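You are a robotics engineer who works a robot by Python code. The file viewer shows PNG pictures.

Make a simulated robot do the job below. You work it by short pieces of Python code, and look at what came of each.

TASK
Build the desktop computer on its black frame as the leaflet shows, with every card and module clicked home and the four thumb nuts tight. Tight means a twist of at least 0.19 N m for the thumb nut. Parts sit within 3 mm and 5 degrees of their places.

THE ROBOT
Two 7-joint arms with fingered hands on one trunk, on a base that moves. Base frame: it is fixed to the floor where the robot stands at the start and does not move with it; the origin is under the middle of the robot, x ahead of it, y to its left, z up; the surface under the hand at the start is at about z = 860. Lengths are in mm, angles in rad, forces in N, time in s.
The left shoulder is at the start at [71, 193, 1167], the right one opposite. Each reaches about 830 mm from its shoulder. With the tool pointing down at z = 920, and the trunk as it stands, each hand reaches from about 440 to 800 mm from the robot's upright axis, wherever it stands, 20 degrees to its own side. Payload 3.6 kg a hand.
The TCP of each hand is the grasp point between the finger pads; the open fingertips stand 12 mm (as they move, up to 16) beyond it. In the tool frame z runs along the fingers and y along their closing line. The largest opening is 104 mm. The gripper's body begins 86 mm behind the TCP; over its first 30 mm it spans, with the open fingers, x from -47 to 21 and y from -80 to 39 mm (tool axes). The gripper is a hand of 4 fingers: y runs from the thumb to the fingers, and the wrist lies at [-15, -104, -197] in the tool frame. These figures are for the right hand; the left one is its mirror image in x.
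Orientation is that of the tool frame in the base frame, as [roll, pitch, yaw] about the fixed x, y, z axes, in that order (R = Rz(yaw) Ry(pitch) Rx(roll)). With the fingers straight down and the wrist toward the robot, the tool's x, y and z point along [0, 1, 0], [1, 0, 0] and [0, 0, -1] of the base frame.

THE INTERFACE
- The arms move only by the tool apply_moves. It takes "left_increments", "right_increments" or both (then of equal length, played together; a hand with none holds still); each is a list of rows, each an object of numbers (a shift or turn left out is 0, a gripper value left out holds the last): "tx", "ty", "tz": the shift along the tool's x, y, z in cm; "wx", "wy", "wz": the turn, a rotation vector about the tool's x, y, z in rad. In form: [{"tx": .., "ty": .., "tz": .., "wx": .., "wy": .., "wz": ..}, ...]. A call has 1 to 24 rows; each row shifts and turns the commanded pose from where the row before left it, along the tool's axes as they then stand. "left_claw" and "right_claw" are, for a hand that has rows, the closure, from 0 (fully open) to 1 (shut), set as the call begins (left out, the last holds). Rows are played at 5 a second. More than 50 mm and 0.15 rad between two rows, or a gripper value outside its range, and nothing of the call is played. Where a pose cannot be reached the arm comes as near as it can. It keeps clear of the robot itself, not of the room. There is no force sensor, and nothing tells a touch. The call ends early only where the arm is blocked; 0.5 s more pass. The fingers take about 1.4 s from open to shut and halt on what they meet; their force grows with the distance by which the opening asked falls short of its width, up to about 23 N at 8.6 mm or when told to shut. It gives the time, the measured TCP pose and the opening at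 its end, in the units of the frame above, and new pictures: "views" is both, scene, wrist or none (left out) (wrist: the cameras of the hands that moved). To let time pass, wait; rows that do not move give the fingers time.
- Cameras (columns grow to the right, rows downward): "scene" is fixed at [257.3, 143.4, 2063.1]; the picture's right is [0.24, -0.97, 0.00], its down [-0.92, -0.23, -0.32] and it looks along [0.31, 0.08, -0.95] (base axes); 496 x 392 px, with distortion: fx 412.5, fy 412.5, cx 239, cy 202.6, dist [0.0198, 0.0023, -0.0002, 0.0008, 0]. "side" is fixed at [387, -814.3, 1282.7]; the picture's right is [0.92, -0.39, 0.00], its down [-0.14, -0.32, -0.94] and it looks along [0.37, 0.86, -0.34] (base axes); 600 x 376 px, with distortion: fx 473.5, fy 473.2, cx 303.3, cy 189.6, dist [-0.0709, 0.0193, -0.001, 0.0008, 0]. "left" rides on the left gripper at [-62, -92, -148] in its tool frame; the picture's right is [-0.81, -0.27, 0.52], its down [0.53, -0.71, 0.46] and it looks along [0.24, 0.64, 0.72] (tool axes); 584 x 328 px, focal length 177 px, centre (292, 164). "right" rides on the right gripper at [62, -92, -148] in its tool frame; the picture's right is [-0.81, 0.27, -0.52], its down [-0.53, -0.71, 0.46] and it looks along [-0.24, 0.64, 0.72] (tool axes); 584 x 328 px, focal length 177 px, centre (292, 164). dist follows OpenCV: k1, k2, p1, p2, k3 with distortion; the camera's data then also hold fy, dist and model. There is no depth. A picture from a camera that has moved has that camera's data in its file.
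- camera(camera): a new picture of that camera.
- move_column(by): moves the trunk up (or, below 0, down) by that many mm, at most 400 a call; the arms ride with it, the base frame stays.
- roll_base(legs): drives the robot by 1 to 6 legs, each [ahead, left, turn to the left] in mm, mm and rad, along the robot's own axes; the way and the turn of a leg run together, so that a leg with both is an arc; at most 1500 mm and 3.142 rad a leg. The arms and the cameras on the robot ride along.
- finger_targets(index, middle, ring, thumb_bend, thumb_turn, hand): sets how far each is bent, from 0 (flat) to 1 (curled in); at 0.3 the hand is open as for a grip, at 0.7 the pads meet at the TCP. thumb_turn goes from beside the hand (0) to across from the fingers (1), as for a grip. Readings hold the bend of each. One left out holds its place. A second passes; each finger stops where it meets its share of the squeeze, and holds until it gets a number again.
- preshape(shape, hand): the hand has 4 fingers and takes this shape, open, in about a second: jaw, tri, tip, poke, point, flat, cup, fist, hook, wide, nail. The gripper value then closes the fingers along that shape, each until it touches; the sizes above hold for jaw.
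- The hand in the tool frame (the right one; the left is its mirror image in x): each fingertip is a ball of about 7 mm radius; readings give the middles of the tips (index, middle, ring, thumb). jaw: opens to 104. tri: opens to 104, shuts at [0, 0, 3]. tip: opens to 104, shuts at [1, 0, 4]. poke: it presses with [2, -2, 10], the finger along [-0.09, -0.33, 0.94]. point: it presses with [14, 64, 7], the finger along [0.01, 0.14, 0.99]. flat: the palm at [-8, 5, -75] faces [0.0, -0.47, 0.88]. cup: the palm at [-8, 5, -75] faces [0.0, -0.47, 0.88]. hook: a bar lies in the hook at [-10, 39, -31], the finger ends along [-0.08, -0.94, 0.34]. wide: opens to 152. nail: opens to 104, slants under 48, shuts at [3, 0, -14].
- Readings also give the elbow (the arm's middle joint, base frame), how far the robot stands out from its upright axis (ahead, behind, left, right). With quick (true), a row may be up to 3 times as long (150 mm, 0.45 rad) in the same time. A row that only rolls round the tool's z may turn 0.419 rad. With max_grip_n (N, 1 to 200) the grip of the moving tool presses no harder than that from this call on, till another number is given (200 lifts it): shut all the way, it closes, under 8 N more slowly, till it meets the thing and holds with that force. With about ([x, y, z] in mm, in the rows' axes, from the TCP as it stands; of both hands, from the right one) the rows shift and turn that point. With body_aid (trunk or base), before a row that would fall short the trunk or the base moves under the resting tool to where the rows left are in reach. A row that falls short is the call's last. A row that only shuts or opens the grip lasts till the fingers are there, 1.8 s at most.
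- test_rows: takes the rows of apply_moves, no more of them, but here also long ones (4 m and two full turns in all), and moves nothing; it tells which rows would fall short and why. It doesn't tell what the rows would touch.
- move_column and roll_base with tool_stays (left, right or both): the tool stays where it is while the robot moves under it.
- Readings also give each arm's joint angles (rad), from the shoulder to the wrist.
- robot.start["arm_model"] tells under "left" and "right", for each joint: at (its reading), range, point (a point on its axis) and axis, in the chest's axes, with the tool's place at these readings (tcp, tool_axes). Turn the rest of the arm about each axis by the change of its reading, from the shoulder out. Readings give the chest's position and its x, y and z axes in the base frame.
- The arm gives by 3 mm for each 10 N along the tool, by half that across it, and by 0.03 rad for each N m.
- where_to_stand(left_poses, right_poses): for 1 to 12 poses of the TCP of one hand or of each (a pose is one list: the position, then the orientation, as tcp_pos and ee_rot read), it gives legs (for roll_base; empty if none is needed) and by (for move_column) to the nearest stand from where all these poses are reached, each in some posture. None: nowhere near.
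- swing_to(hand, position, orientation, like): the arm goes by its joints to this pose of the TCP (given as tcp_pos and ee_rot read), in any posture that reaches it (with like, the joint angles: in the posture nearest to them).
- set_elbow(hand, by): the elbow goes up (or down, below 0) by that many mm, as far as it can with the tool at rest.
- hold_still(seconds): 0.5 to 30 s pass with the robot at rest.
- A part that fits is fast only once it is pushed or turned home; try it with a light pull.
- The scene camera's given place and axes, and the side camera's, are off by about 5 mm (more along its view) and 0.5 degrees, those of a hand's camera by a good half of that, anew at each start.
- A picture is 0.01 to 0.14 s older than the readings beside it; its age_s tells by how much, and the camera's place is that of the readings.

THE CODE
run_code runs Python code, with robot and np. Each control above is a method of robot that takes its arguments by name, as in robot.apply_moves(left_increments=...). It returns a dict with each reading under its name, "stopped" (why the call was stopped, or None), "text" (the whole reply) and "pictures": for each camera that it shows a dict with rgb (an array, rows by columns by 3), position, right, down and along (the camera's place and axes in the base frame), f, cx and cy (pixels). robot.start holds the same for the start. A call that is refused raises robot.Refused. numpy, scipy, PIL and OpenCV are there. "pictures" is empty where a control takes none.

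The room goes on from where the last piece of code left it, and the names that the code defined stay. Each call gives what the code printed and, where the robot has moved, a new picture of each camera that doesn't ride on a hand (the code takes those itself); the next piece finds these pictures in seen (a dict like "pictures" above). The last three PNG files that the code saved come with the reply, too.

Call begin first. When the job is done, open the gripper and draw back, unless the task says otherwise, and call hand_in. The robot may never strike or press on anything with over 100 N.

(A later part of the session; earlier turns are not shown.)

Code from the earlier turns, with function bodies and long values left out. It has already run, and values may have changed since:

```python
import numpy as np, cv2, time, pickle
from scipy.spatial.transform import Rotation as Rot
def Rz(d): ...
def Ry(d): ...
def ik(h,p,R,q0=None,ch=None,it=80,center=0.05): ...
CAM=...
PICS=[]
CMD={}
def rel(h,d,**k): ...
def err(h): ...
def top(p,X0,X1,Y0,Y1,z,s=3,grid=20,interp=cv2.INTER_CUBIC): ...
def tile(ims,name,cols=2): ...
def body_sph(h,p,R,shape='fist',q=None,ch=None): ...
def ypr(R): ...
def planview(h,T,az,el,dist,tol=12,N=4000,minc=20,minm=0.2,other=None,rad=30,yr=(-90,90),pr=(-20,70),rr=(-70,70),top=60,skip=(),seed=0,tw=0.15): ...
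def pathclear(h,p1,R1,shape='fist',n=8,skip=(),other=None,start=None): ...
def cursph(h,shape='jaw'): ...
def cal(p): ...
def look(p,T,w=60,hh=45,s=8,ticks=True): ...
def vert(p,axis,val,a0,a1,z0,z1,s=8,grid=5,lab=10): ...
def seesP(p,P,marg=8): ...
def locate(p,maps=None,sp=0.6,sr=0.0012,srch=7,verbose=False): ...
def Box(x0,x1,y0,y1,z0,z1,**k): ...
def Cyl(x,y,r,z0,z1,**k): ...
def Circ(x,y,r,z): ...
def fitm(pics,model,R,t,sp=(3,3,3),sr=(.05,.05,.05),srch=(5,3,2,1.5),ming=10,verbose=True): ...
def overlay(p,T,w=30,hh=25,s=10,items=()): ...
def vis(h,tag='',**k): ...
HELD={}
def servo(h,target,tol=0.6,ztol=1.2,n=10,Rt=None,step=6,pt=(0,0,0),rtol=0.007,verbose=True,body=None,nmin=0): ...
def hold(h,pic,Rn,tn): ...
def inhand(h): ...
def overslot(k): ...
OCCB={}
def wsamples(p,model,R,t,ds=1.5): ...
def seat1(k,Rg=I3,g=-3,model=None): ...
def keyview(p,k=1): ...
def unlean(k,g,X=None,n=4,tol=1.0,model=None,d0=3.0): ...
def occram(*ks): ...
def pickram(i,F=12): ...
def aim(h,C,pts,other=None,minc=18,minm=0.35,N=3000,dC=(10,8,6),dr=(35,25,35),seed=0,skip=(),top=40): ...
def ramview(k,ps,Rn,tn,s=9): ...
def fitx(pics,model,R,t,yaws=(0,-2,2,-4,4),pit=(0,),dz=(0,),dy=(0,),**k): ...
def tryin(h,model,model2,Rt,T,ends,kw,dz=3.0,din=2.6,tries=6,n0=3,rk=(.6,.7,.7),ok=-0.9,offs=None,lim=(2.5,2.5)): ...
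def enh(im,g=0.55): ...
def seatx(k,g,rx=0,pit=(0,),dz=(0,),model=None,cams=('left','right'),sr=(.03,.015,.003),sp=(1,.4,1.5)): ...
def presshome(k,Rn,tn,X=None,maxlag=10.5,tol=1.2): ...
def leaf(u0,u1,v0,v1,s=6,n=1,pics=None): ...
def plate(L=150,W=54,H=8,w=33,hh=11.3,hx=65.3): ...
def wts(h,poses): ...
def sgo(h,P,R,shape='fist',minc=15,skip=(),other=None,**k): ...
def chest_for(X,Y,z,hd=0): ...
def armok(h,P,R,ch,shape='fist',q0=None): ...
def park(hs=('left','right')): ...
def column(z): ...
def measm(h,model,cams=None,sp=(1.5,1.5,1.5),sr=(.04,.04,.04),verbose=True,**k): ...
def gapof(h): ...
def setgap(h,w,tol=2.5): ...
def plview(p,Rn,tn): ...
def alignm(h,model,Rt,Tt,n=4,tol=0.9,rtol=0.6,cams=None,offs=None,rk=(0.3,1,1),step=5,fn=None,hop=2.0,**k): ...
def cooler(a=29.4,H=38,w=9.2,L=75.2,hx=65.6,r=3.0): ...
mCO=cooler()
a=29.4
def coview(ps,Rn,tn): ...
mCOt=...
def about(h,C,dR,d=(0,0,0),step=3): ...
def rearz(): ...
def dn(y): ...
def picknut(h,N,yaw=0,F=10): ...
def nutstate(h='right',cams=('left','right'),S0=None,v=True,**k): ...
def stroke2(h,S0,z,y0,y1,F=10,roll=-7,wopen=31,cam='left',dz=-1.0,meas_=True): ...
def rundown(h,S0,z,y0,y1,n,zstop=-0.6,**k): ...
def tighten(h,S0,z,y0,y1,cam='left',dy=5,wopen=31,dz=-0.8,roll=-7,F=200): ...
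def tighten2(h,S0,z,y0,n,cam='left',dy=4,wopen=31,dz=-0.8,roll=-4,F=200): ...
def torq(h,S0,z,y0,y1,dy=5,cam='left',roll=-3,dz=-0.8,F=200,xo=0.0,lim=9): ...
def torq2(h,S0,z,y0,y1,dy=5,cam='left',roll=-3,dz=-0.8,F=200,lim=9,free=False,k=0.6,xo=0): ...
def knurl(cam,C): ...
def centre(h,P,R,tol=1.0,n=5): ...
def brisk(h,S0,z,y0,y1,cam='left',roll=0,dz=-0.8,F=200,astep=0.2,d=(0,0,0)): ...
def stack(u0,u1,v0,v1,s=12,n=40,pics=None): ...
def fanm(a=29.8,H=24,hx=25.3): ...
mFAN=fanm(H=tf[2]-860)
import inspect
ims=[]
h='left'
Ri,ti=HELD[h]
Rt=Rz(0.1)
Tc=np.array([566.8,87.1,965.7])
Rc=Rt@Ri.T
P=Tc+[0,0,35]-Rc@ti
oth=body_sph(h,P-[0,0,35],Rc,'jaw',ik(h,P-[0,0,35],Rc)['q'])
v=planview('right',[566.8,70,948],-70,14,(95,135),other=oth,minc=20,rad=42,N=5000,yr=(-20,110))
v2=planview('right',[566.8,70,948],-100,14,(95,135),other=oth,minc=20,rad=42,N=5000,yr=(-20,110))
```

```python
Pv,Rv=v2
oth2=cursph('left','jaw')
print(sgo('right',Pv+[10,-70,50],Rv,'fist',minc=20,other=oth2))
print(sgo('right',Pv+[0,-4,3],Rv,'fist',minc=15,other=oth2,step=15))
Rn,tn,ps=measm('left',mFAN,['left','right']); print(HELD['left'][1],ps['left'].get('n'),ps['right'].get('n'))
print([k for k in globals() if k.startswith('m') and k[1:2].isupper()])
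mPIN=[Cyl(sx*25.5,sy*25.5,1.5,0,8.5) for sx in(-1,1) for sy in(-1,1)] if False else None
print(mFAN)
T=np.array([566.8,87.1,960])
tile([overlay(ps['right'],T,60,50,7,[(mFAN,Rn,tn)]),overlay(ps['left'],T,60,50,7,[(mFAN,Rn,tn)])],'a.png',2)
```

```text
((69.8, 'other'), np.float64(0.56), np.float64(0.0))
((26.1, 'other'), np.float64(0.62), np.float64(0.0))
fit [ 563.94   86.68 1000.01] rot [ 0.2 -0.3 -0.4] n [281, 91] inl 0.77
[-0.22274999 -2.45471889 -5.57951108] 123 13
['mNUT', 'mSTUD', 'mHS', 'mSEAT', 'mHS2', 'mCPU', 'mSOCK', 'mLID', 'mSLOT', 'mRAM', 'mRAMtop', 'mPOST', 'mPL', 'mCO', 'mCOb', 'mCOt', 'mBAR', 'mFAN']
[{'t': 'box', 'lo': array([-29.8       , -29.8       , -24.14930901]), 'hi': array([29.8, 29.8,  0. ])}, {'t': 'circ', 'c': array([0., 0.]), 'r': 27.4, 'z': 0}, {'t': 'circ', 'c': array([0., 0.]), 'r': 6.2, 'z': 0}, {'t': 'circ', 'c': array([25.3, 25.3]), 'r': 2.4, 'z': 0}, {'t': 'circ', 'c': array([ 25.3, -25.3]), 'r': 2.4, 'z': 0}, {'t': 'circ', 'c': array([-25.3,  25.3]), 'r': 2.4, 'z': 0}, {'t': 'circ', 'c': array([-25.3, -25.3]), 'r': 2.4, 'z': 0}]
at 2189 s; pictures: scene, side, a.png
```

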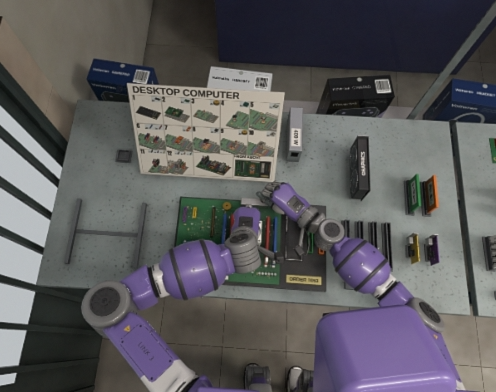

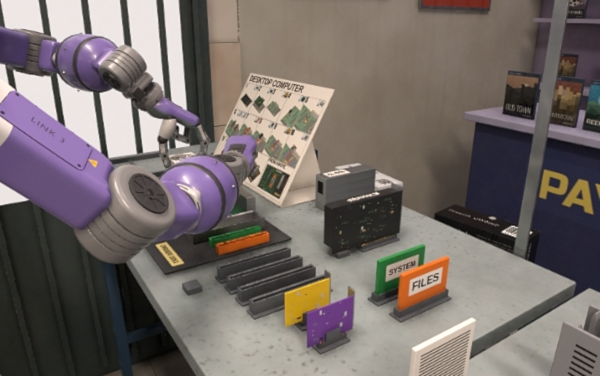

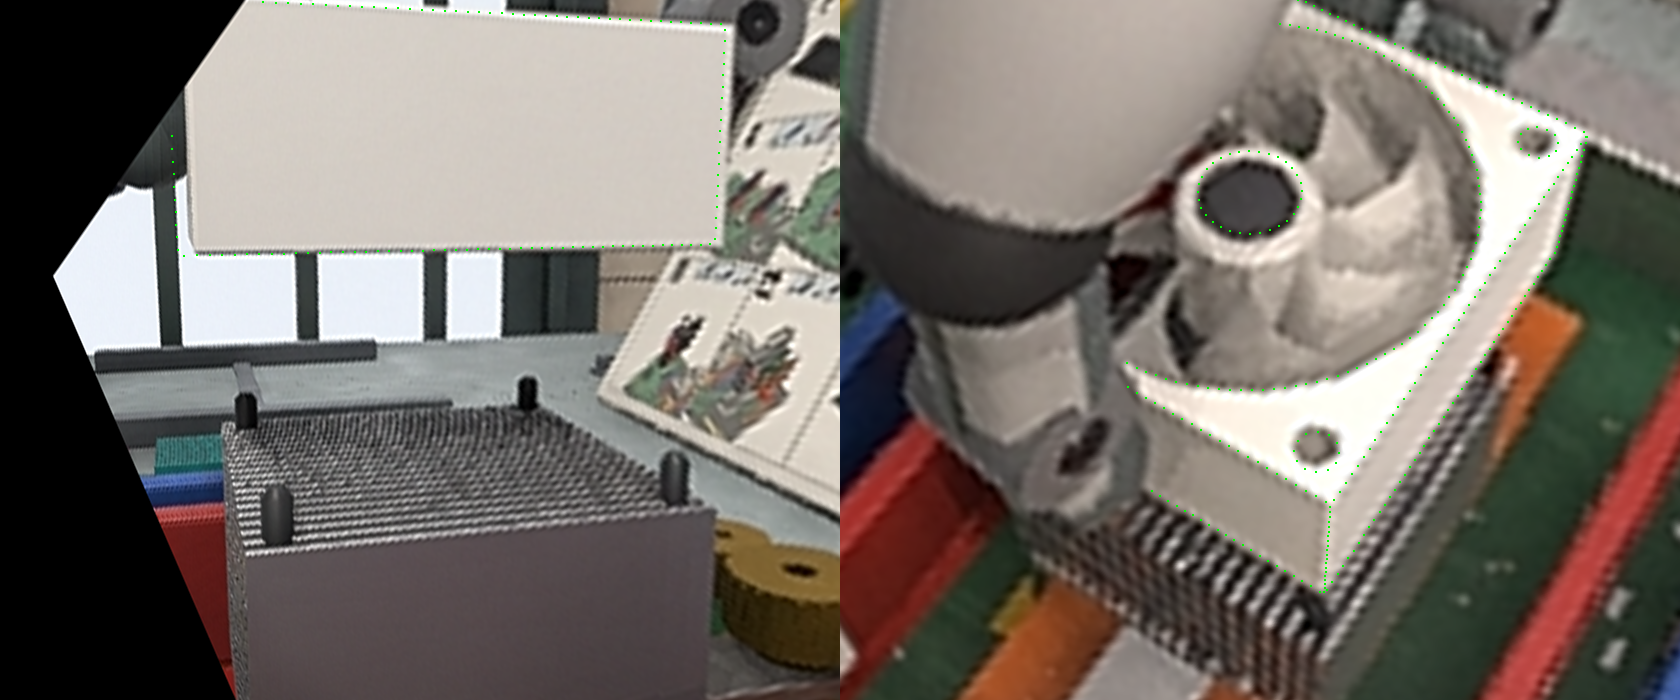

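```python
print(mCO);print(mCOt); print(OCCB)
mCP=[Box(-29.8,29.8,-29.8,29.8,-30,0)]+[Cyl(sx*25.5,sy*25.5,1.9,0,7.5) for sx in(-1,1) for sy in(-1,1)]
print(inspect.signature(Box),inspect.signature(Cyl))
Tco=np.array([566.8,87.1,941.6])
T=np.array([566.8,87.1,945])
tile([overlay(ps['right'],T,50,35,8,[(mCP,Rt,Tco)]),overlay(ps['left'],T,50,35,8,[(mCP,Rt,Tco)])],'a.png',2)
```

```text
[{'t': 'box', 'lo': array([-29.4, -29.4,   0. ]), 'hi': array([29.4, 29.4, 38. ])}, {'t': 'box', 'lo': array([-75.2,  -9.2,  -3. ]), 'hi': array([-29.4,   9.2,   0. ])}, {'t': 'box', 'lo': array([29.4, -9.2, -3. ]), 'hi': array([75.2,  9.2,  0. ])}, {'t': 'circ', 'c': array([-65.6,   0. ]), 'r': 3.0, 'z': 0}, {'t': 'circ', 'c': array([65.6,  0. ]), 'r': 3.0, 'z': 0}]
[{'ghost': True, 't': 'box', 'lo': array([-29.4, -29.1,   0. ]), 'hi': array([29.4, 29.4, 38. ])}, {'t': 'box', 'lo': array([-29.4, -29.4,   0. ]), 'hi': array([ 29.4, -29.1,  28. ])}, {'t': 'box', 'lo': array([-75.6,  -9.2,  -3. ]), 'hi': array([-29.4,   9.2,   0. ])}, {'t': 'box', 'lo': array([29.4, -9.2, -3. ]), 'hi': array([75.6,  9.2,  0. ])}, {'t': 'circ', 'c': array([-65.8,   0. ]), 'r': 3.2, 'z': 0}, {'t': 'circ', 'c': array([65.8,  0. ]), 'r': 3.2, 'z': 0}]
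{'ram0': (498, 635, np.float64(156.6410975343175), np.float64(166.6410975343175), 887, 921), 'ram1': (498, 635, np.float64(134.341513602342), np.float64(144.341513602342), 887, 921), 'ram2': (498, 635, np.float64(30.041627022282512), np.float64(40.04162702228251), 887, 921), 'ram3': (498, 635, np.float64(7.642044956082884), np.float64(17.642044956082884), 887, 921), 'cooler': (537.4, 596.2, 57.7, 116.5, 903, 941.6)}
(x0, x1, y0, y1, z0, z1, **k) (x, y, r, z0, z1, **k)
at 2189 s; pictures: a.png
```

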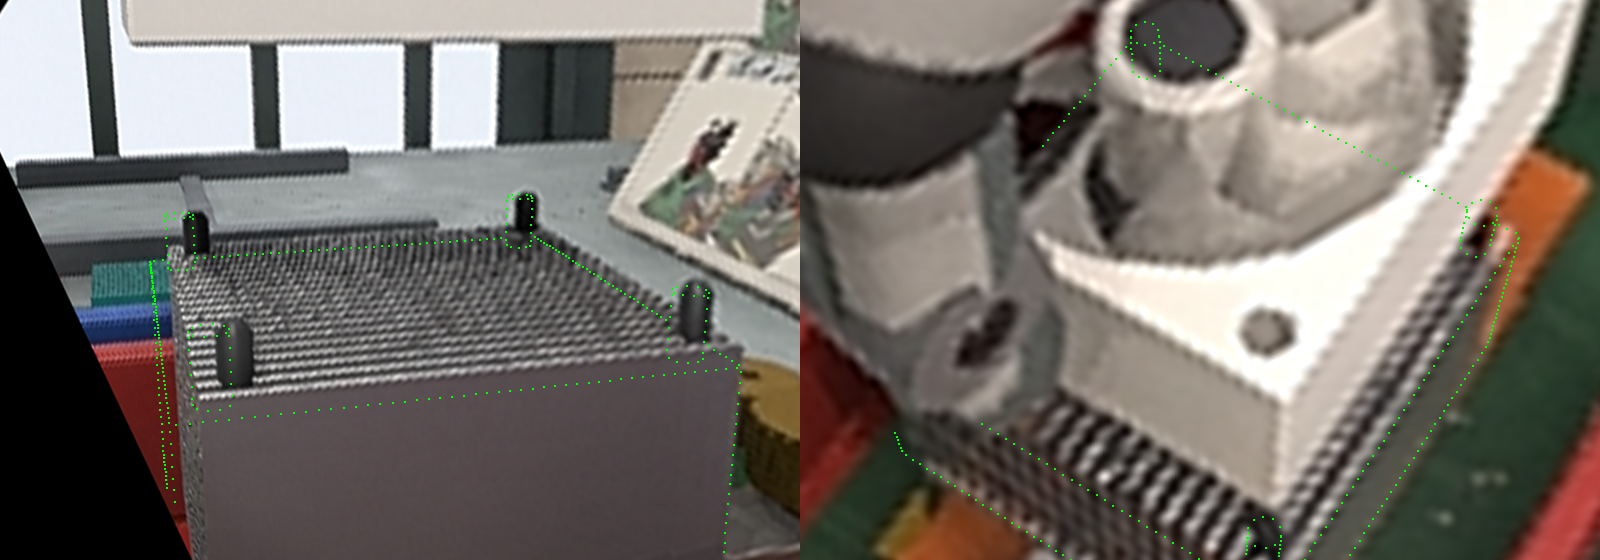

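```python
def relcam(p,model,R,t,sp=(3,3,3),sr=(.015,.015,.015),verbose=True,srch=(5,3,2,1.5),**k):
    "move a picture's camera so that the model lies at its known pose R,t"
    R2,t2=fitm([p],model,R,t,sp=sp,sr=sr,verbose=verbose,srch=srch,**k)
    q=dict(p); D=R@R2.T; q['position']=t+D@(p['position']-t2)
    for k_ in('right','down','along'): q[k_]=D@p[k_]
    if 'tool' in p: q['tool']=(t+D@(p['tool'][0]-t2),D@p['tool'][1])
    return q
OCCB.pop('cooler',None)
mCP=[Box(-29.5,29.5,-29.5,29.5,-30,0,nobot=True)]+[Cyl(sx*25.5,sy*25.5,1.7,0,6.3) for sx in(-1,1) for sy in(-1,1)]
q=relcam(ps['right'],mCP,Rt,Tco)
Rn2,tn2=fitm([q],mFAN,Rn,tn)
tile([overlay(q,T,50,45,8,[(mCP,Rt,Tco),(mFAN,Rn2,tn2)])],'b.png',1)
Rn,tn,ps=alignm('left',mFAN,Rt,Tc+[0,0,12],n=3,tol=1.0,cams=['left'])
pr=relcam(vis('right'),mCP,Rt,Tco); Rn2,tn2=fitm([pr],mFAN,Rn,tn)
T=np.array([566.8,87.1,950])
tile([overlay(pr,T,50,40,8,[(mCP,Rt,Tco),(mFAN,Rn2,tn2)]),overlay(ps['left'],T,50,40,8,[(mFAN,Rn,tn)])],'a.png',2)
```

```text
fit [567.39  86.92 943.89] rot [-0.   0.2 -0. ] n [255] inl 0.69
fit [564.39  86.54 998.25] rot [ 0.2 -0.5  0.7] n [139] inl 0.72
  al [-3.2 -0.4 22.7] [-0.4  0.   0. ] tool [-0.2 -2.7 -6. ]
  al [1.5 1.3 1.3] [-1.4  0.   0.3] tool [-0.9 -2.3 -6.7]
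  al [ 0.9  1.6 -1. ] [-1.  -0.1  0.2] tool [-1.7 -3.7 -7.2]
  al [0.4 0.8 0.3] [-0.6  0.2 -0.2] tool [-3.  -2.8 -7.2]
fit [567.14  86.99 943.6 ] rot [ 0.4 -0.3 -0.8] n [176] inl 0.47
fit [568.84  86.22 975.23] rot [-1.2  0.6 -0.4] n [423] inl 0.67
at 2192 s; pictures: scene, side, b.png, a.png
```

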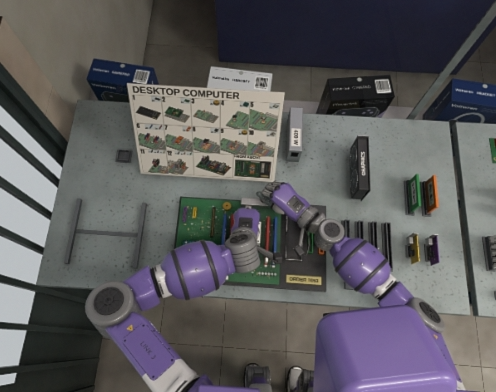

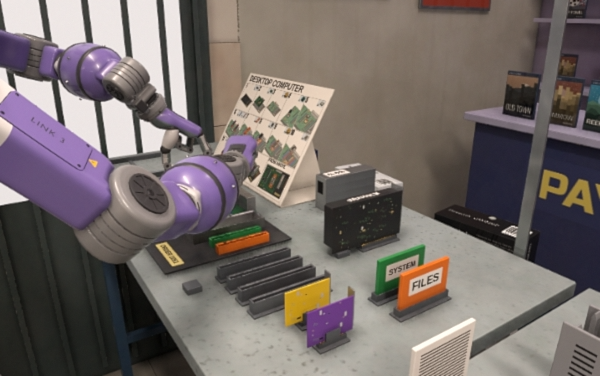

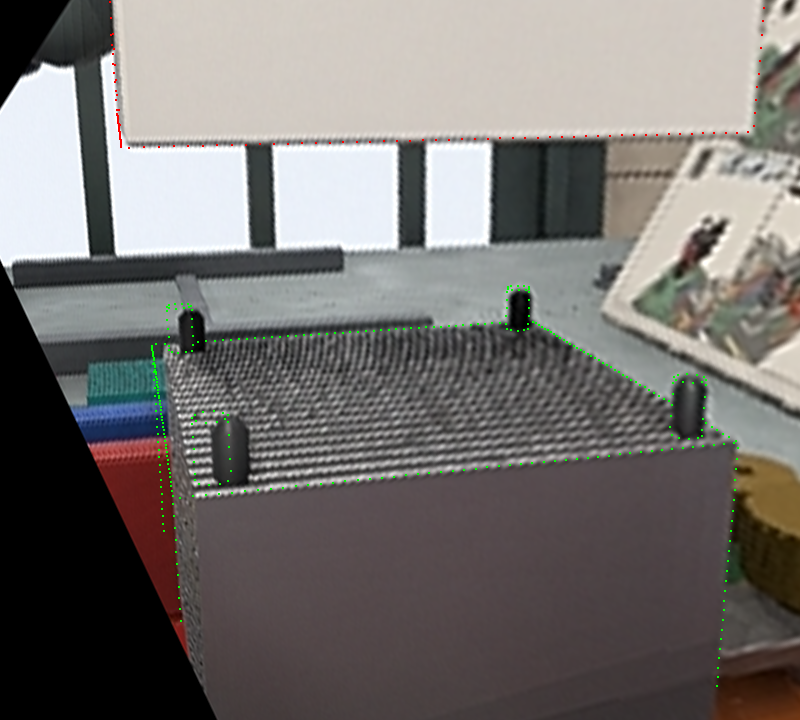

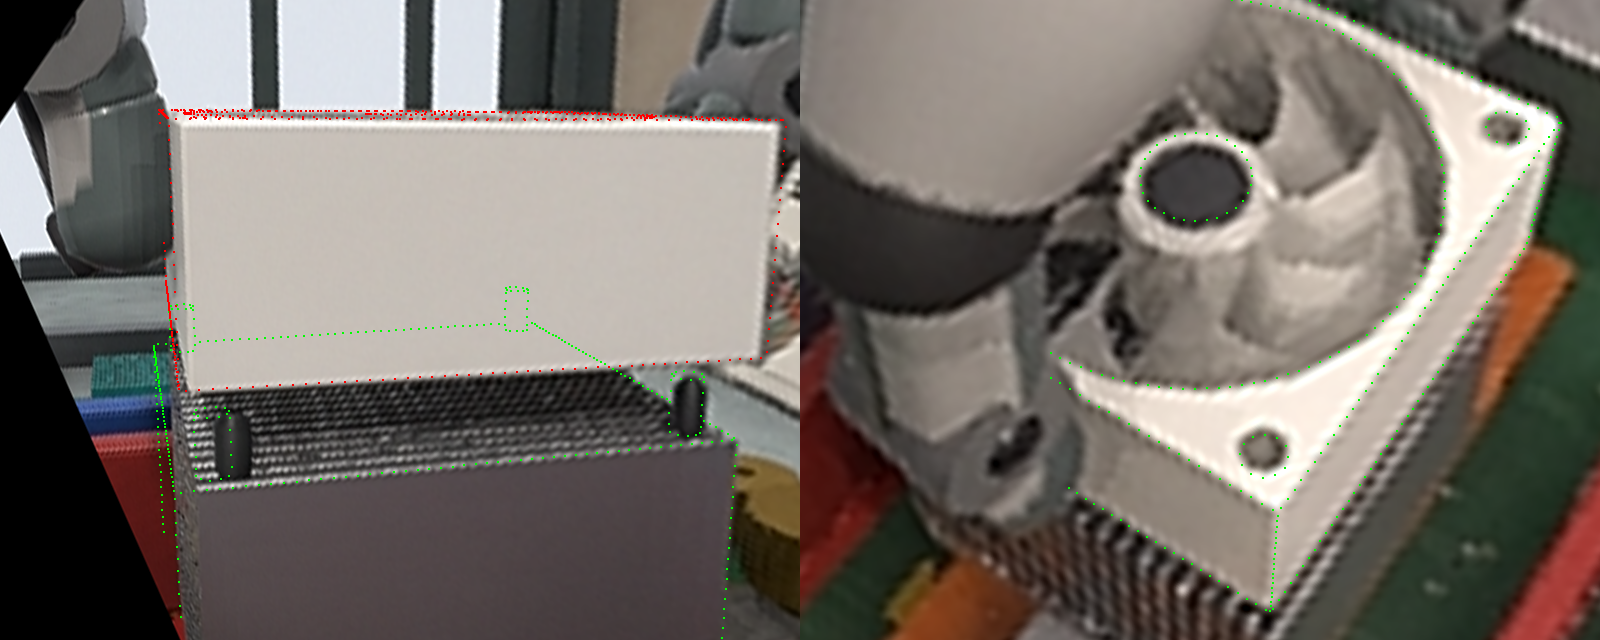

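```python
pl=ps['left']
ims=[vert(pr,'y',57.6,528,606,925,982,s=11), vert(pl,'y',57.6,528,606,915,982,s=11), vert(pl,'x',537.4,50,125,915,982,s=11)]
tile(ims,'a.png',2)
print(pr['position'],pl['position'],pl['n'])
```

```text
[534.56620249 -35.21560021 978.3147346 ] [ 476.81580919   26.29638734 1117.33388601] 122
at 2192 s; pictures: a.png
```

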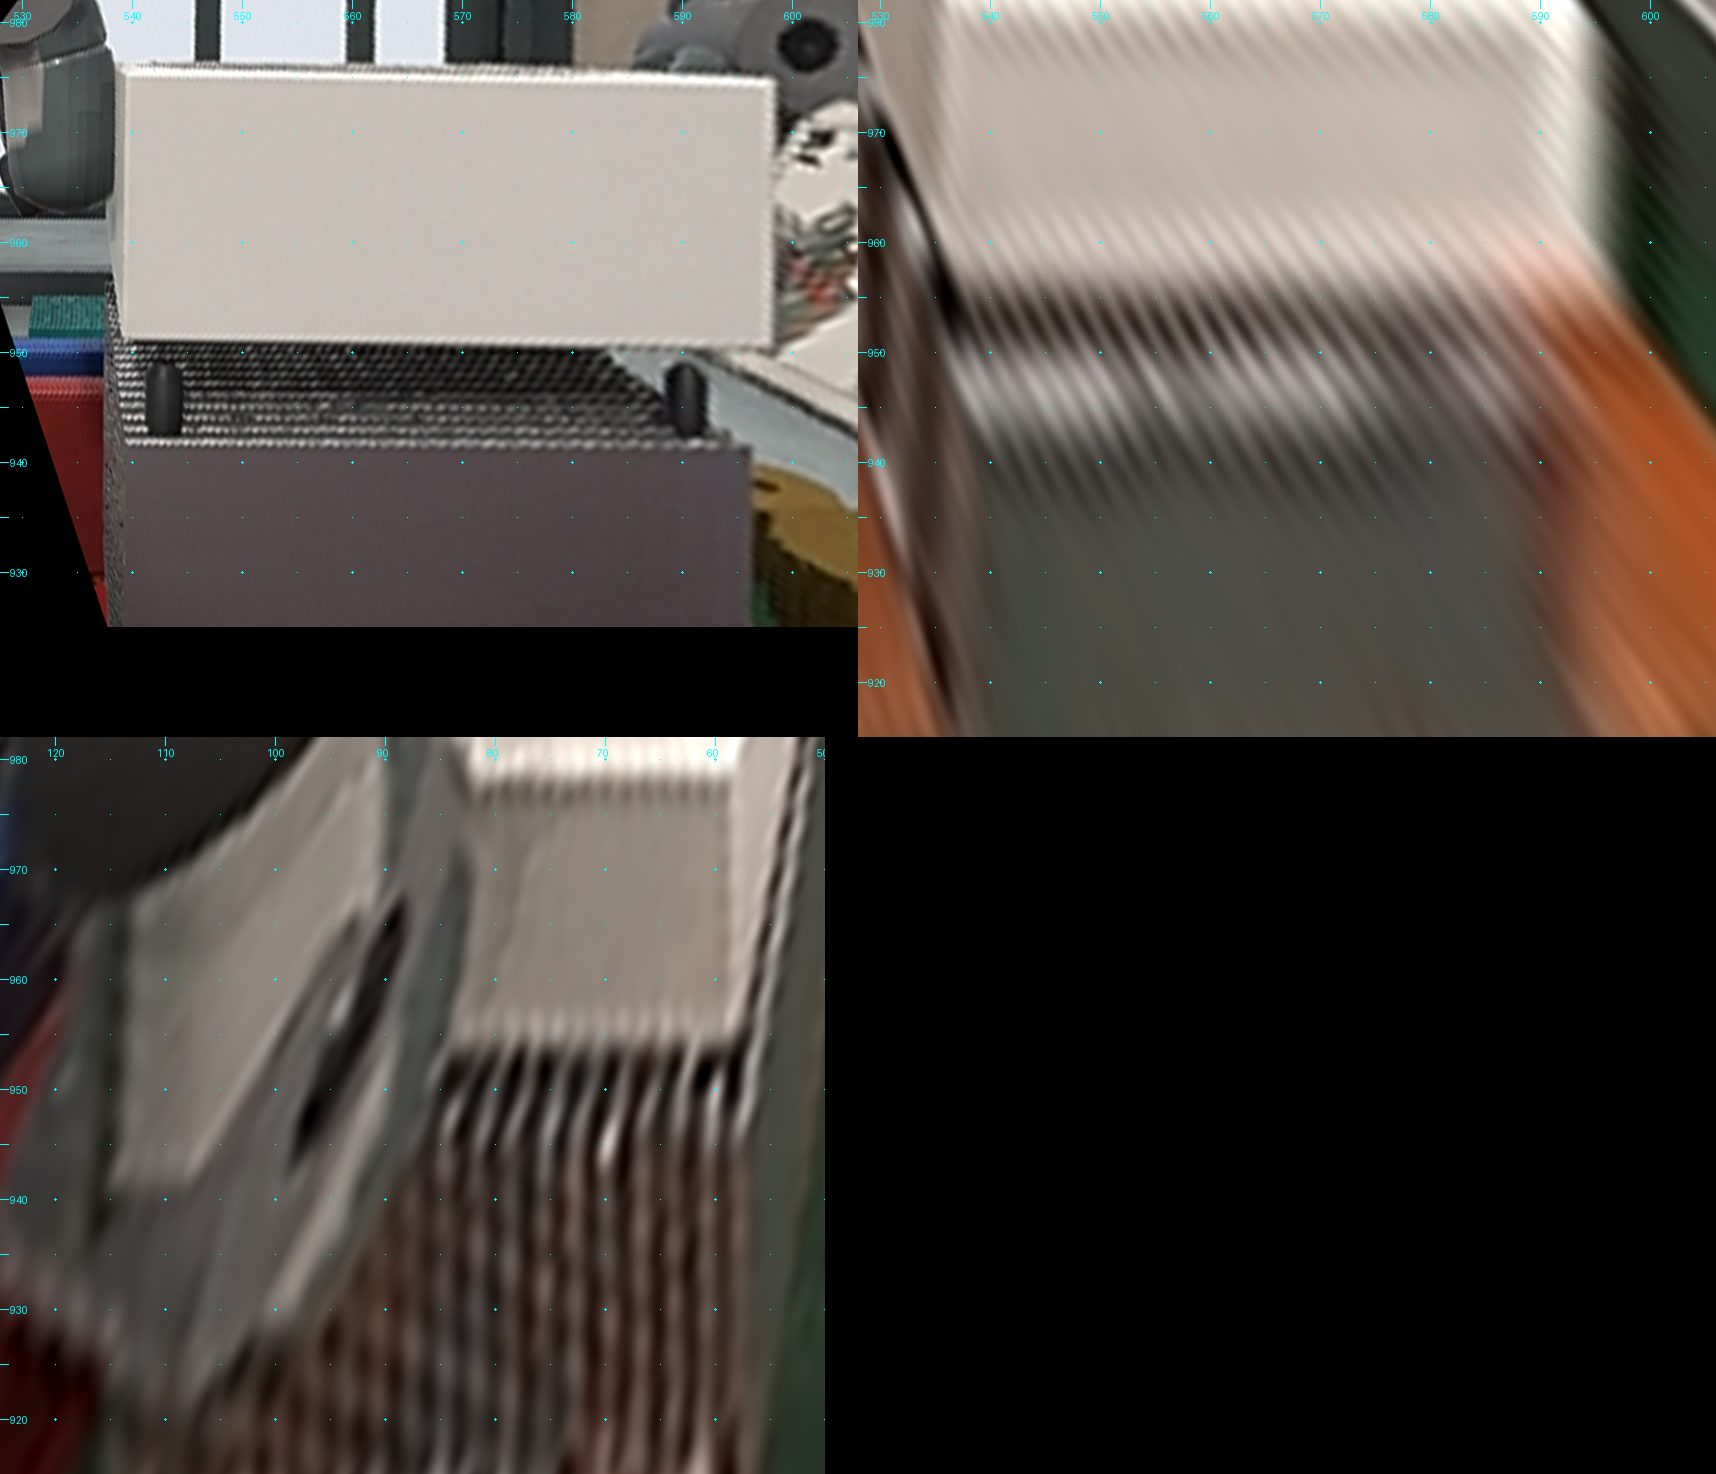

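```python
print(len(PICS))
cand=[]
pins=np.array([[566.8+sx*25,87.1+sy*25,948] for sx in(-1,1) for sy in(-1,1)])
for p in PICS[-260:]:
    if p['h'] in('left','right') and all(seesP(p,c,5) for c in pins):
        q=cal(p); cand.append((p['id'],p['h'],q['position'].round(0)))
last=None
for c in cand:
    if last is None or np.linalg.norm(c[2]-last)>25: print(c); last=c[2]
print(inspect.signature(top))
```

```text
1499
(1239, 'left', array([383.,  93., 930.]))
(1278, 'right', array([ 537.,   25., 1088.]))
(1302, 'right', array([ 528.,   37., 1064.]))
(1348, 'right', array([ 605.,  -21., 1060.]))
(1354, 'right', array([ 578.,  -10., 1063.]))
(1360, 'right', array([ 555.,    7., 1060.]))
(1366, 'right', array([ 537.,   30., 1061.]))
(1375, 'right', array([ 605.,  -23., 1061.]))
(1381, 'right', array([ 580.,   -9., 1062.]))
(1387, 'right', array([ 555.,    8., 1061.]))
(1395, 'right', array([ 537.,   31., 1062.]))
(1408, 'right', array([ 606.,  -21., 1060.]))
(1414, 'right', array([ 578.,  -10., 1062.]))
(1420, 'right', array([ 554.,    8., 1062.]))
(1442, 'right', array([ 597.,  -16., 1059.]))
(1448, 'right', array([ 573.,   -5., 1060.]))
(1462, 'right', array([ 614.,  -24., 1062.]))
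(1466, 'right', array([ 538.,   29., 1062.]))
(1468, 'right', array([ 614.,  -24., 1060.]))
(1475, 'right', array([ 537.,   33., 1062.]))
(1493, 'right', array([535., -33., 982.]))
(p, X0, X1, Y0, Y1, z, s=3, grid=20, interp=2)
at 2192 s; pictures: none, as the robot has not moved
```

```python
L=[locate(PICS[i]) for i in(1468,1448,1475,1278)]
print([(p['n'],p['position'].round(1)) for p in L])
tile([top(p,530,604,50,124,941.6,s=10,grid=5) for p in L],'a.png',2)
```

```text
[(26, array([ 613.2,  -25.5, 1060.4])), (63, array([ 573. ,   -6. , 1060.8])), (108, array([ 534.7,   32.1, 1062.4])), (116, array([ 537. ,   22.7, 1087.8]))]
at 2192 s; pictures: a.png
```

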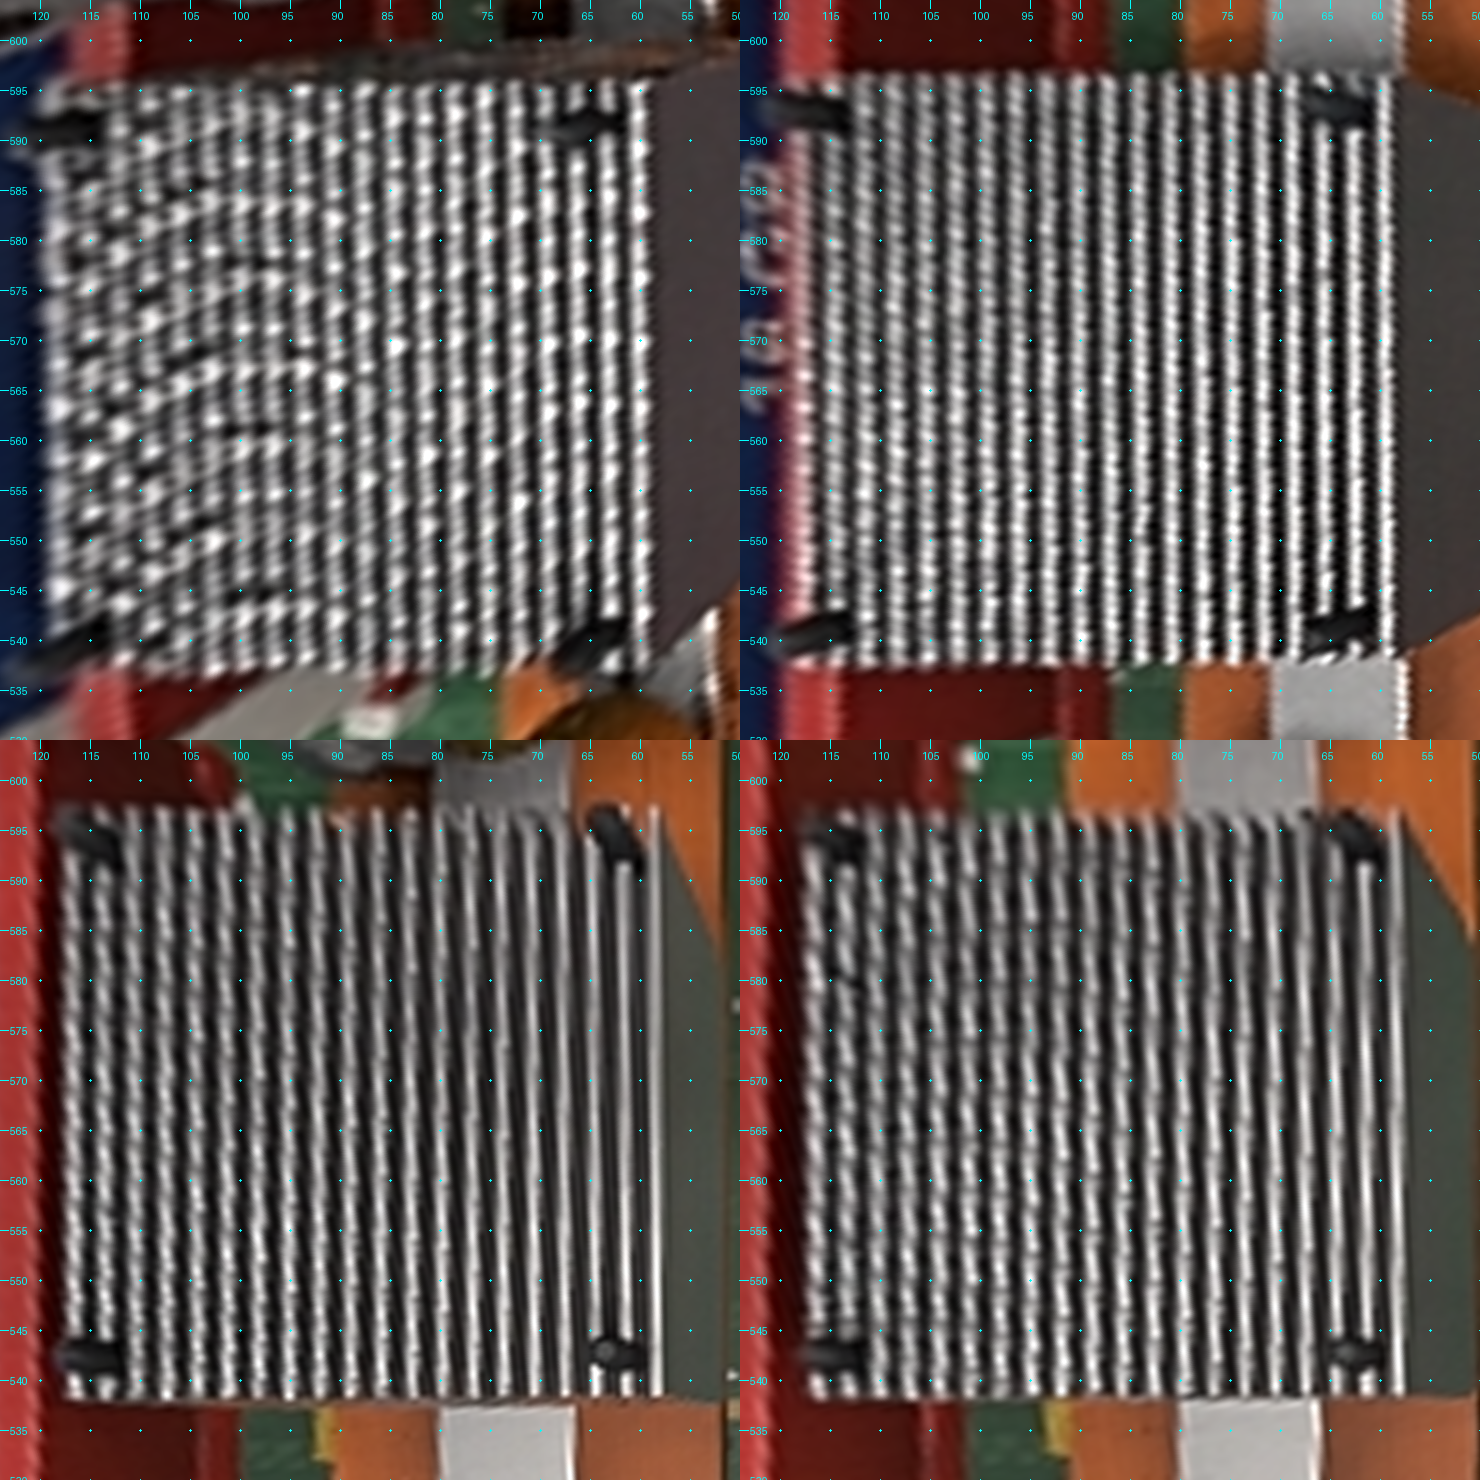

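```python
Tco=np.array([567.3,87.0,943.0])
mCP=[Box(-29,29,-29,29,-30,0,nobot=True)]+[Cyl(sx*25,sy*25,1.7,0,6.0) for sx in(-1,1) for sy in(-1,1)]
mCP2=[Box(-29,29,-29,-28.5,-30,0,nobot=True)]+[Cyl(sx*25,-25,1.7,0,6.0) for sx in(-1,1)]
mFAN=[Box(-30,30,-30,30,-25,0),Circ(0,0,27.4,0),Circ(0,0,6.0,0)]+[Circ(sx*25,sy*25,2.3,0) for sx in(-1,1) for sy in(-1,1)]
p0=locate(PICS[1493]); print(p0['position'],p0['n'])
q0=relcam(p0,mCP,Rt,Tco,sr=(.004,.004,.004)); print(q0['position'])
pr0=vis('right'); pr=relcam(pr0,mCP2,Rt,Tco,sr=(.004,.004,.004)); print(pr['position'])
Ra,ta=fitm([pl],mFAN,Rn,tn); Rb,tb=fitm([pr],mFAN,Rn,tn); Rc_,tc_=fitm([pl,pr],mFAN,Rb,tb)
tile([overlay(q0,T,50,40,8,[(mCP,Rt,Tco)]),overlay(pr,T,50,40,8,[(mCP2,Rt,Tco),(mFAN,Rc_,tc_)]),overlay(pl,T+[0,0,10],50,40,8,[(mCP2,Rt,Tco),(mFAN,Rc_,tc_)])],'a.png',2)
```

```text
[535.3718489  -34.42881959 981.81605919] 13
fit [567.67  86.2  944.04] rot [-0.1  0.   0. ] n [277] inl 0.56
[535.50216999 -33.75414131 980.81373451]
fit [566.77  84.79 945.08] rot [ 0.1 -0.  -0. ] n [158] inl 0.74
[535.90560652 -32.75338001 979.82132573]
fit [568.16  88.47 976.54] rot [-0.2 -0.2 -0.4] n [289] inl 0.84
fit [568.55  88.89 975.36] rot [-2.4  0.5 -1.9] n [345] inl 0.7
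fit [568.85  88.95 974.97] rot [-0.7 -0.1 -2.2] n [290, 373] inl 0.51
at 2192 s; pictures: a.png
```

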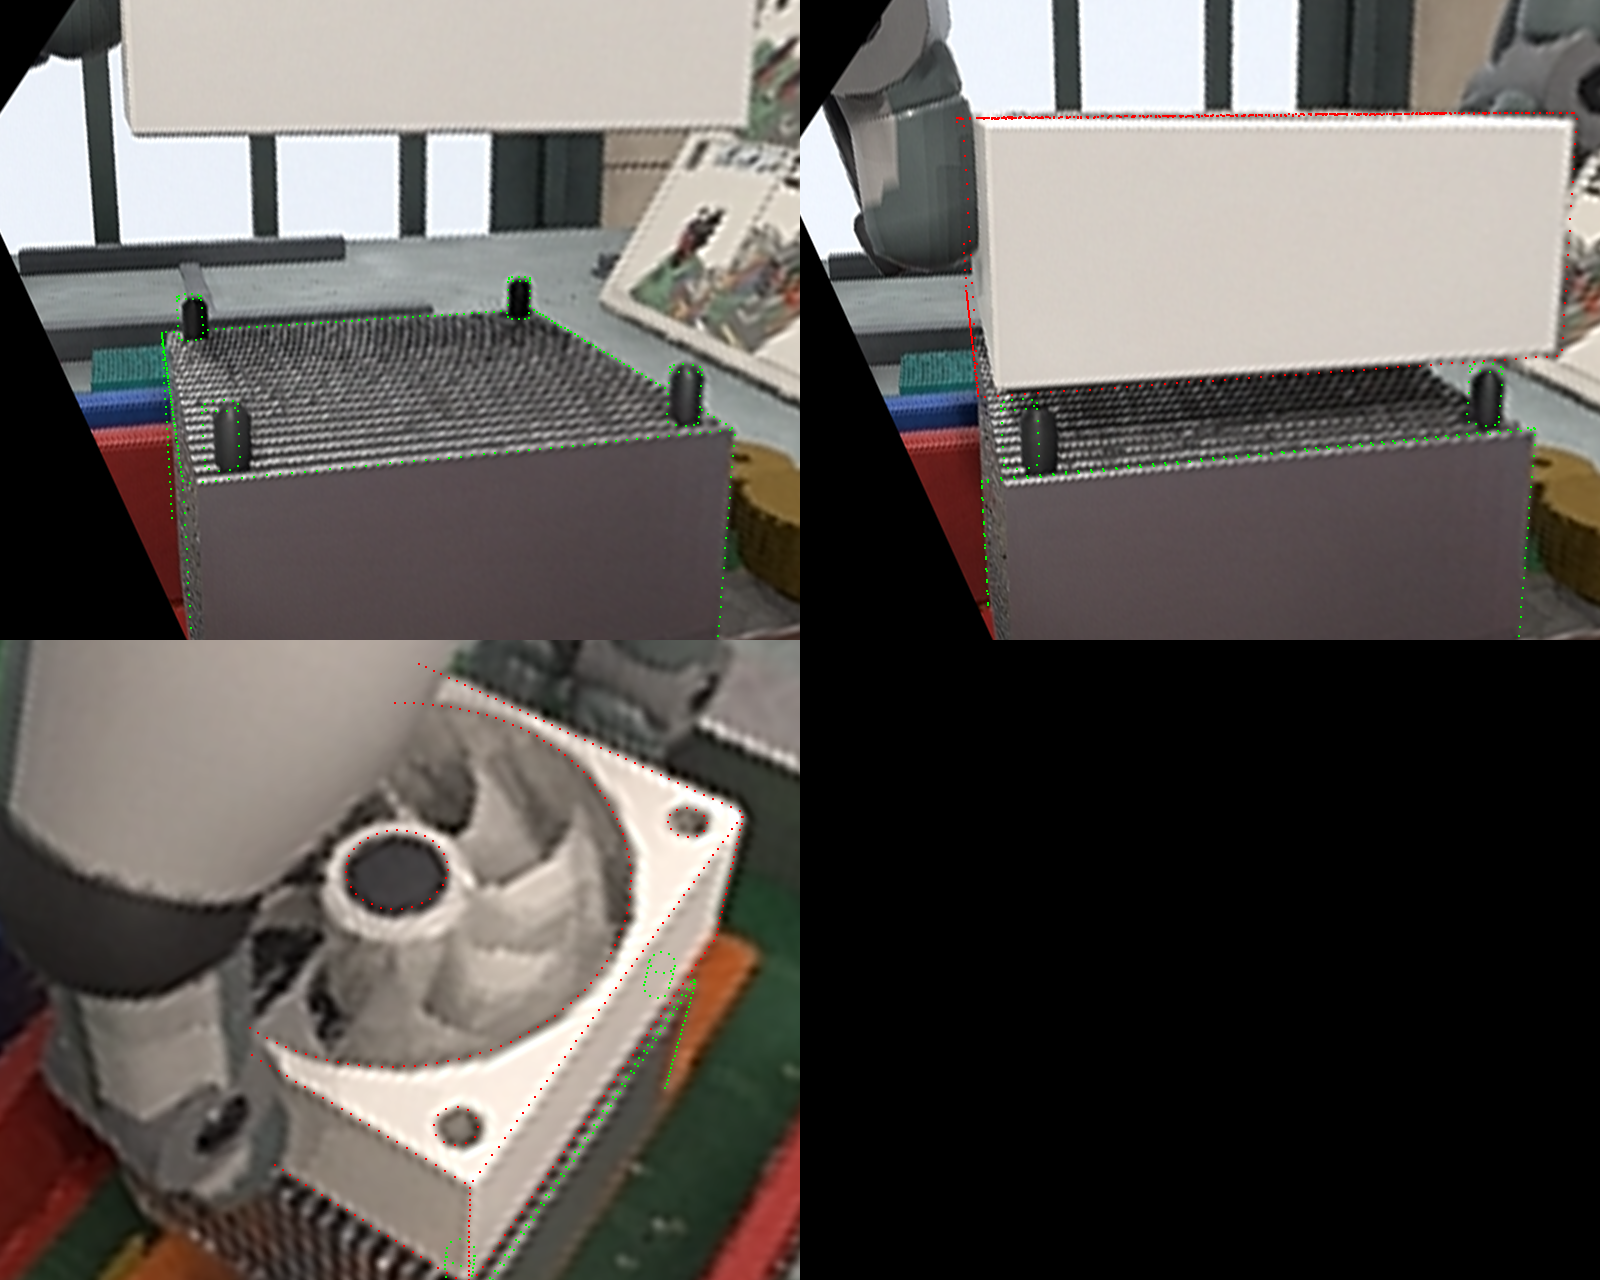

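```python
h='left'
hold(h,pl,Rz(-0.5)@Ry(0.2)@Ra@Rz(0.2),ta+[0.1,0,0.5]); print(HELD[h][1])
Tc=Tco+[0,0,25]
p=servo(h,Tc+[0,0,8.5],tol=0.7,ztol=1.0,n=6,Rt=Rt,rtol=0.012)
def fview():
    pl=vis('left'); pr=dict(q0); r_=vis('right'); pr['rgb']=r_['rgb']; pr.pop('g',None)
    P,R=pl['tool']; Rn,tn=R@HELD['left'][0],P+R@HELD['left'][1]; print('by tool',(tn-Tc).round(1),'err',err('left').round(1))
    Ra,ta=fitm([pl],mFAN,Rn,tn,sp=(1,1,.7),sr=(.03,.03,.03))
    return [vert(pr,'y',57.5,528,606,930,982,s=10),look(pl,T+[0,0,10],45,36,8)]
a=fview()
rel(h,[0,0,-5.5],step=2,quiet=True)
b=fview(); tile(a+b,'a.png',2)
```

```text
[-2.41877167 -1.73675872 -6.24702547]
servo 3 [1.  1.5 0.5] [ 1.4 -2.  -0.4] [-0.1 -0.3  0.8] rot [-0.  3. -0.]
by tool [-0.1 -0.3  9.3] err [-0.4  0.7  1.3 -1.1  4.7 -4.5]
fit [566.52  88.33 977.05] rot [ 0.3 -0.1  0.1] n [287] inl 0.86
by tool [ 0.6 -0.9  4.1] err [-1.   0.4  1.5  0.9 -0.3  3.4]
fit [566.4   87.28 971.58] rot [ 0.4 -0.3  0.4] n [286] inl 0.83
at 2194 s; pictures: scene, side, a.png
```

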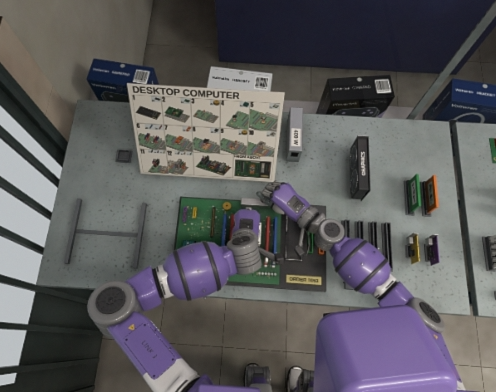

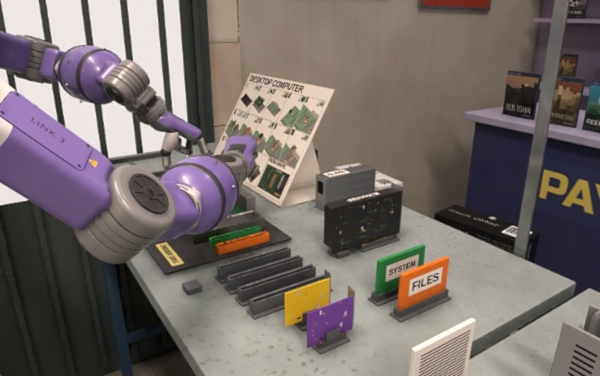

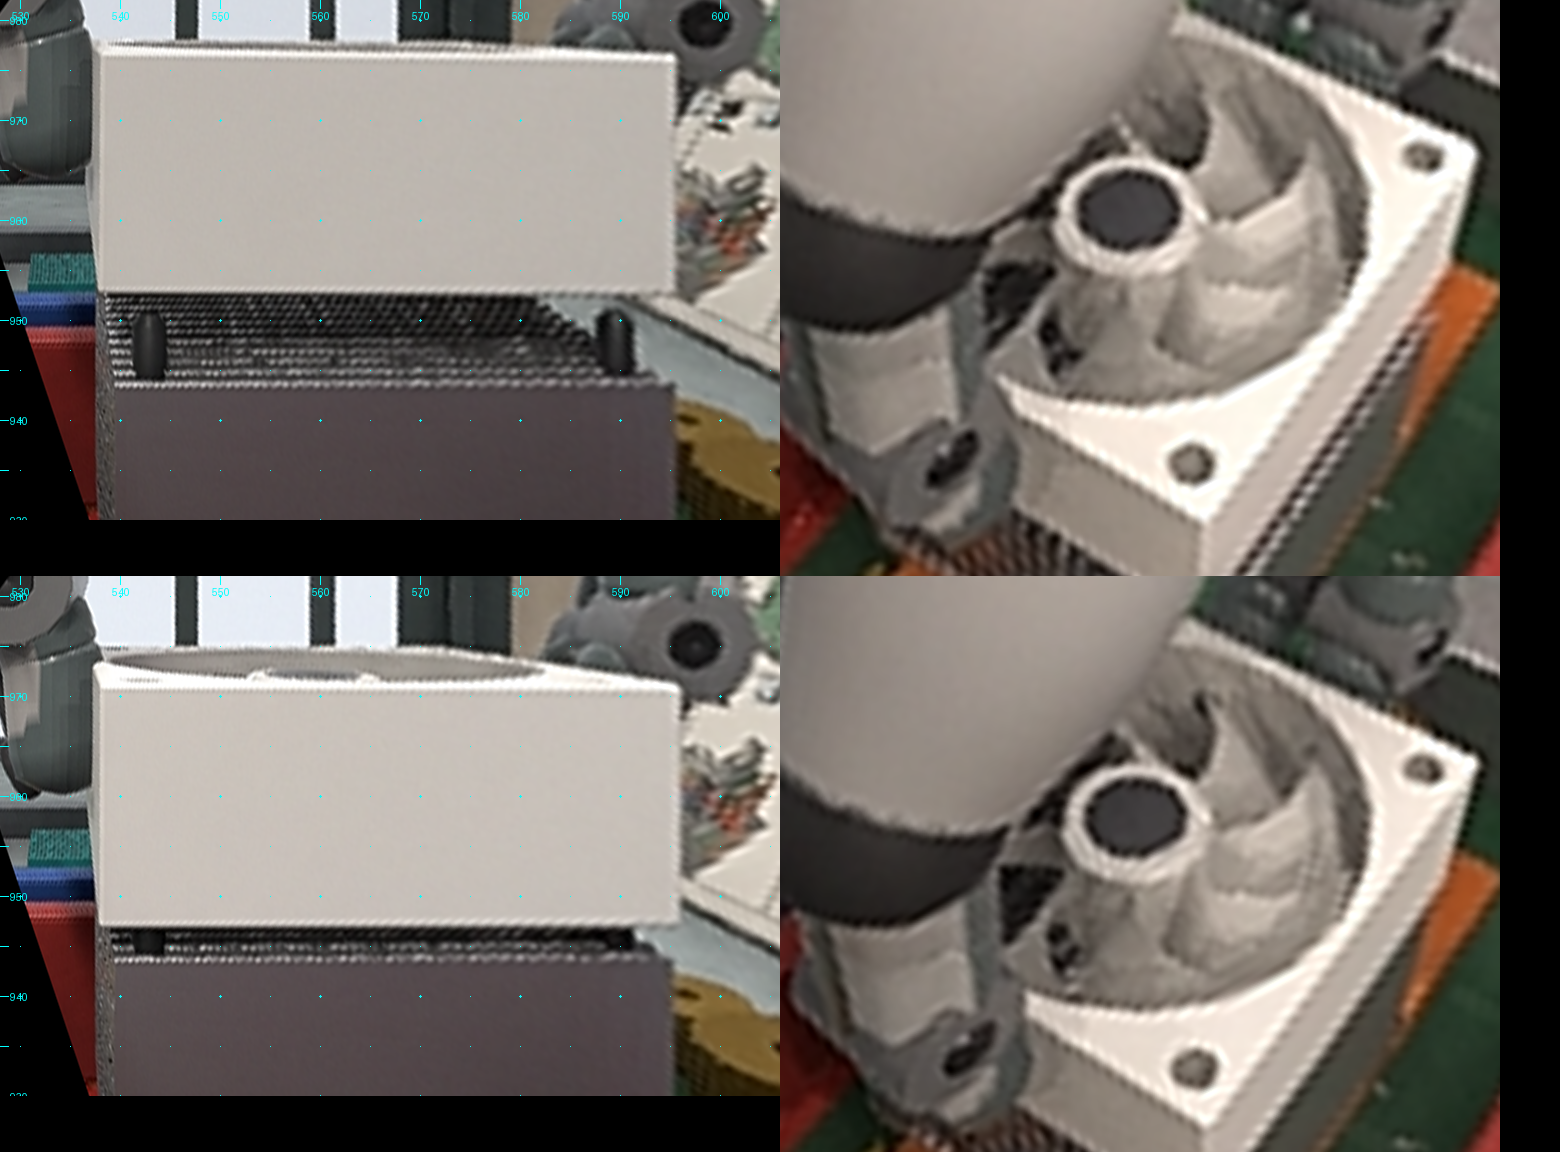

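```python
rel(h,[0,0,-3],step=1.5,quiet=True); a=fview()
rel(h,[0,0,-3],step=1.5,quiet=True); b=fview(); tile(a+b,'a.png',2)
```

```text
by tool [ 1.3 -0.9  1. ] err [-0.2  0.   1.1  0.9  0.7  3.5]
fit [566.61  87.38 968.42] rot [ 0.2 -0.2  0.5] n [285] inl 0.84
by tool [ 0.3 -0.5  0.6] err [-0.5  0.4  3.9 -2.2 -3.5  1.4]
fit [567.    86.89 968.35] rot [ 0.3 -0.5  0.5] n [287] inl 0.82
at 2196 s; pictures: scene, side, a.png
```

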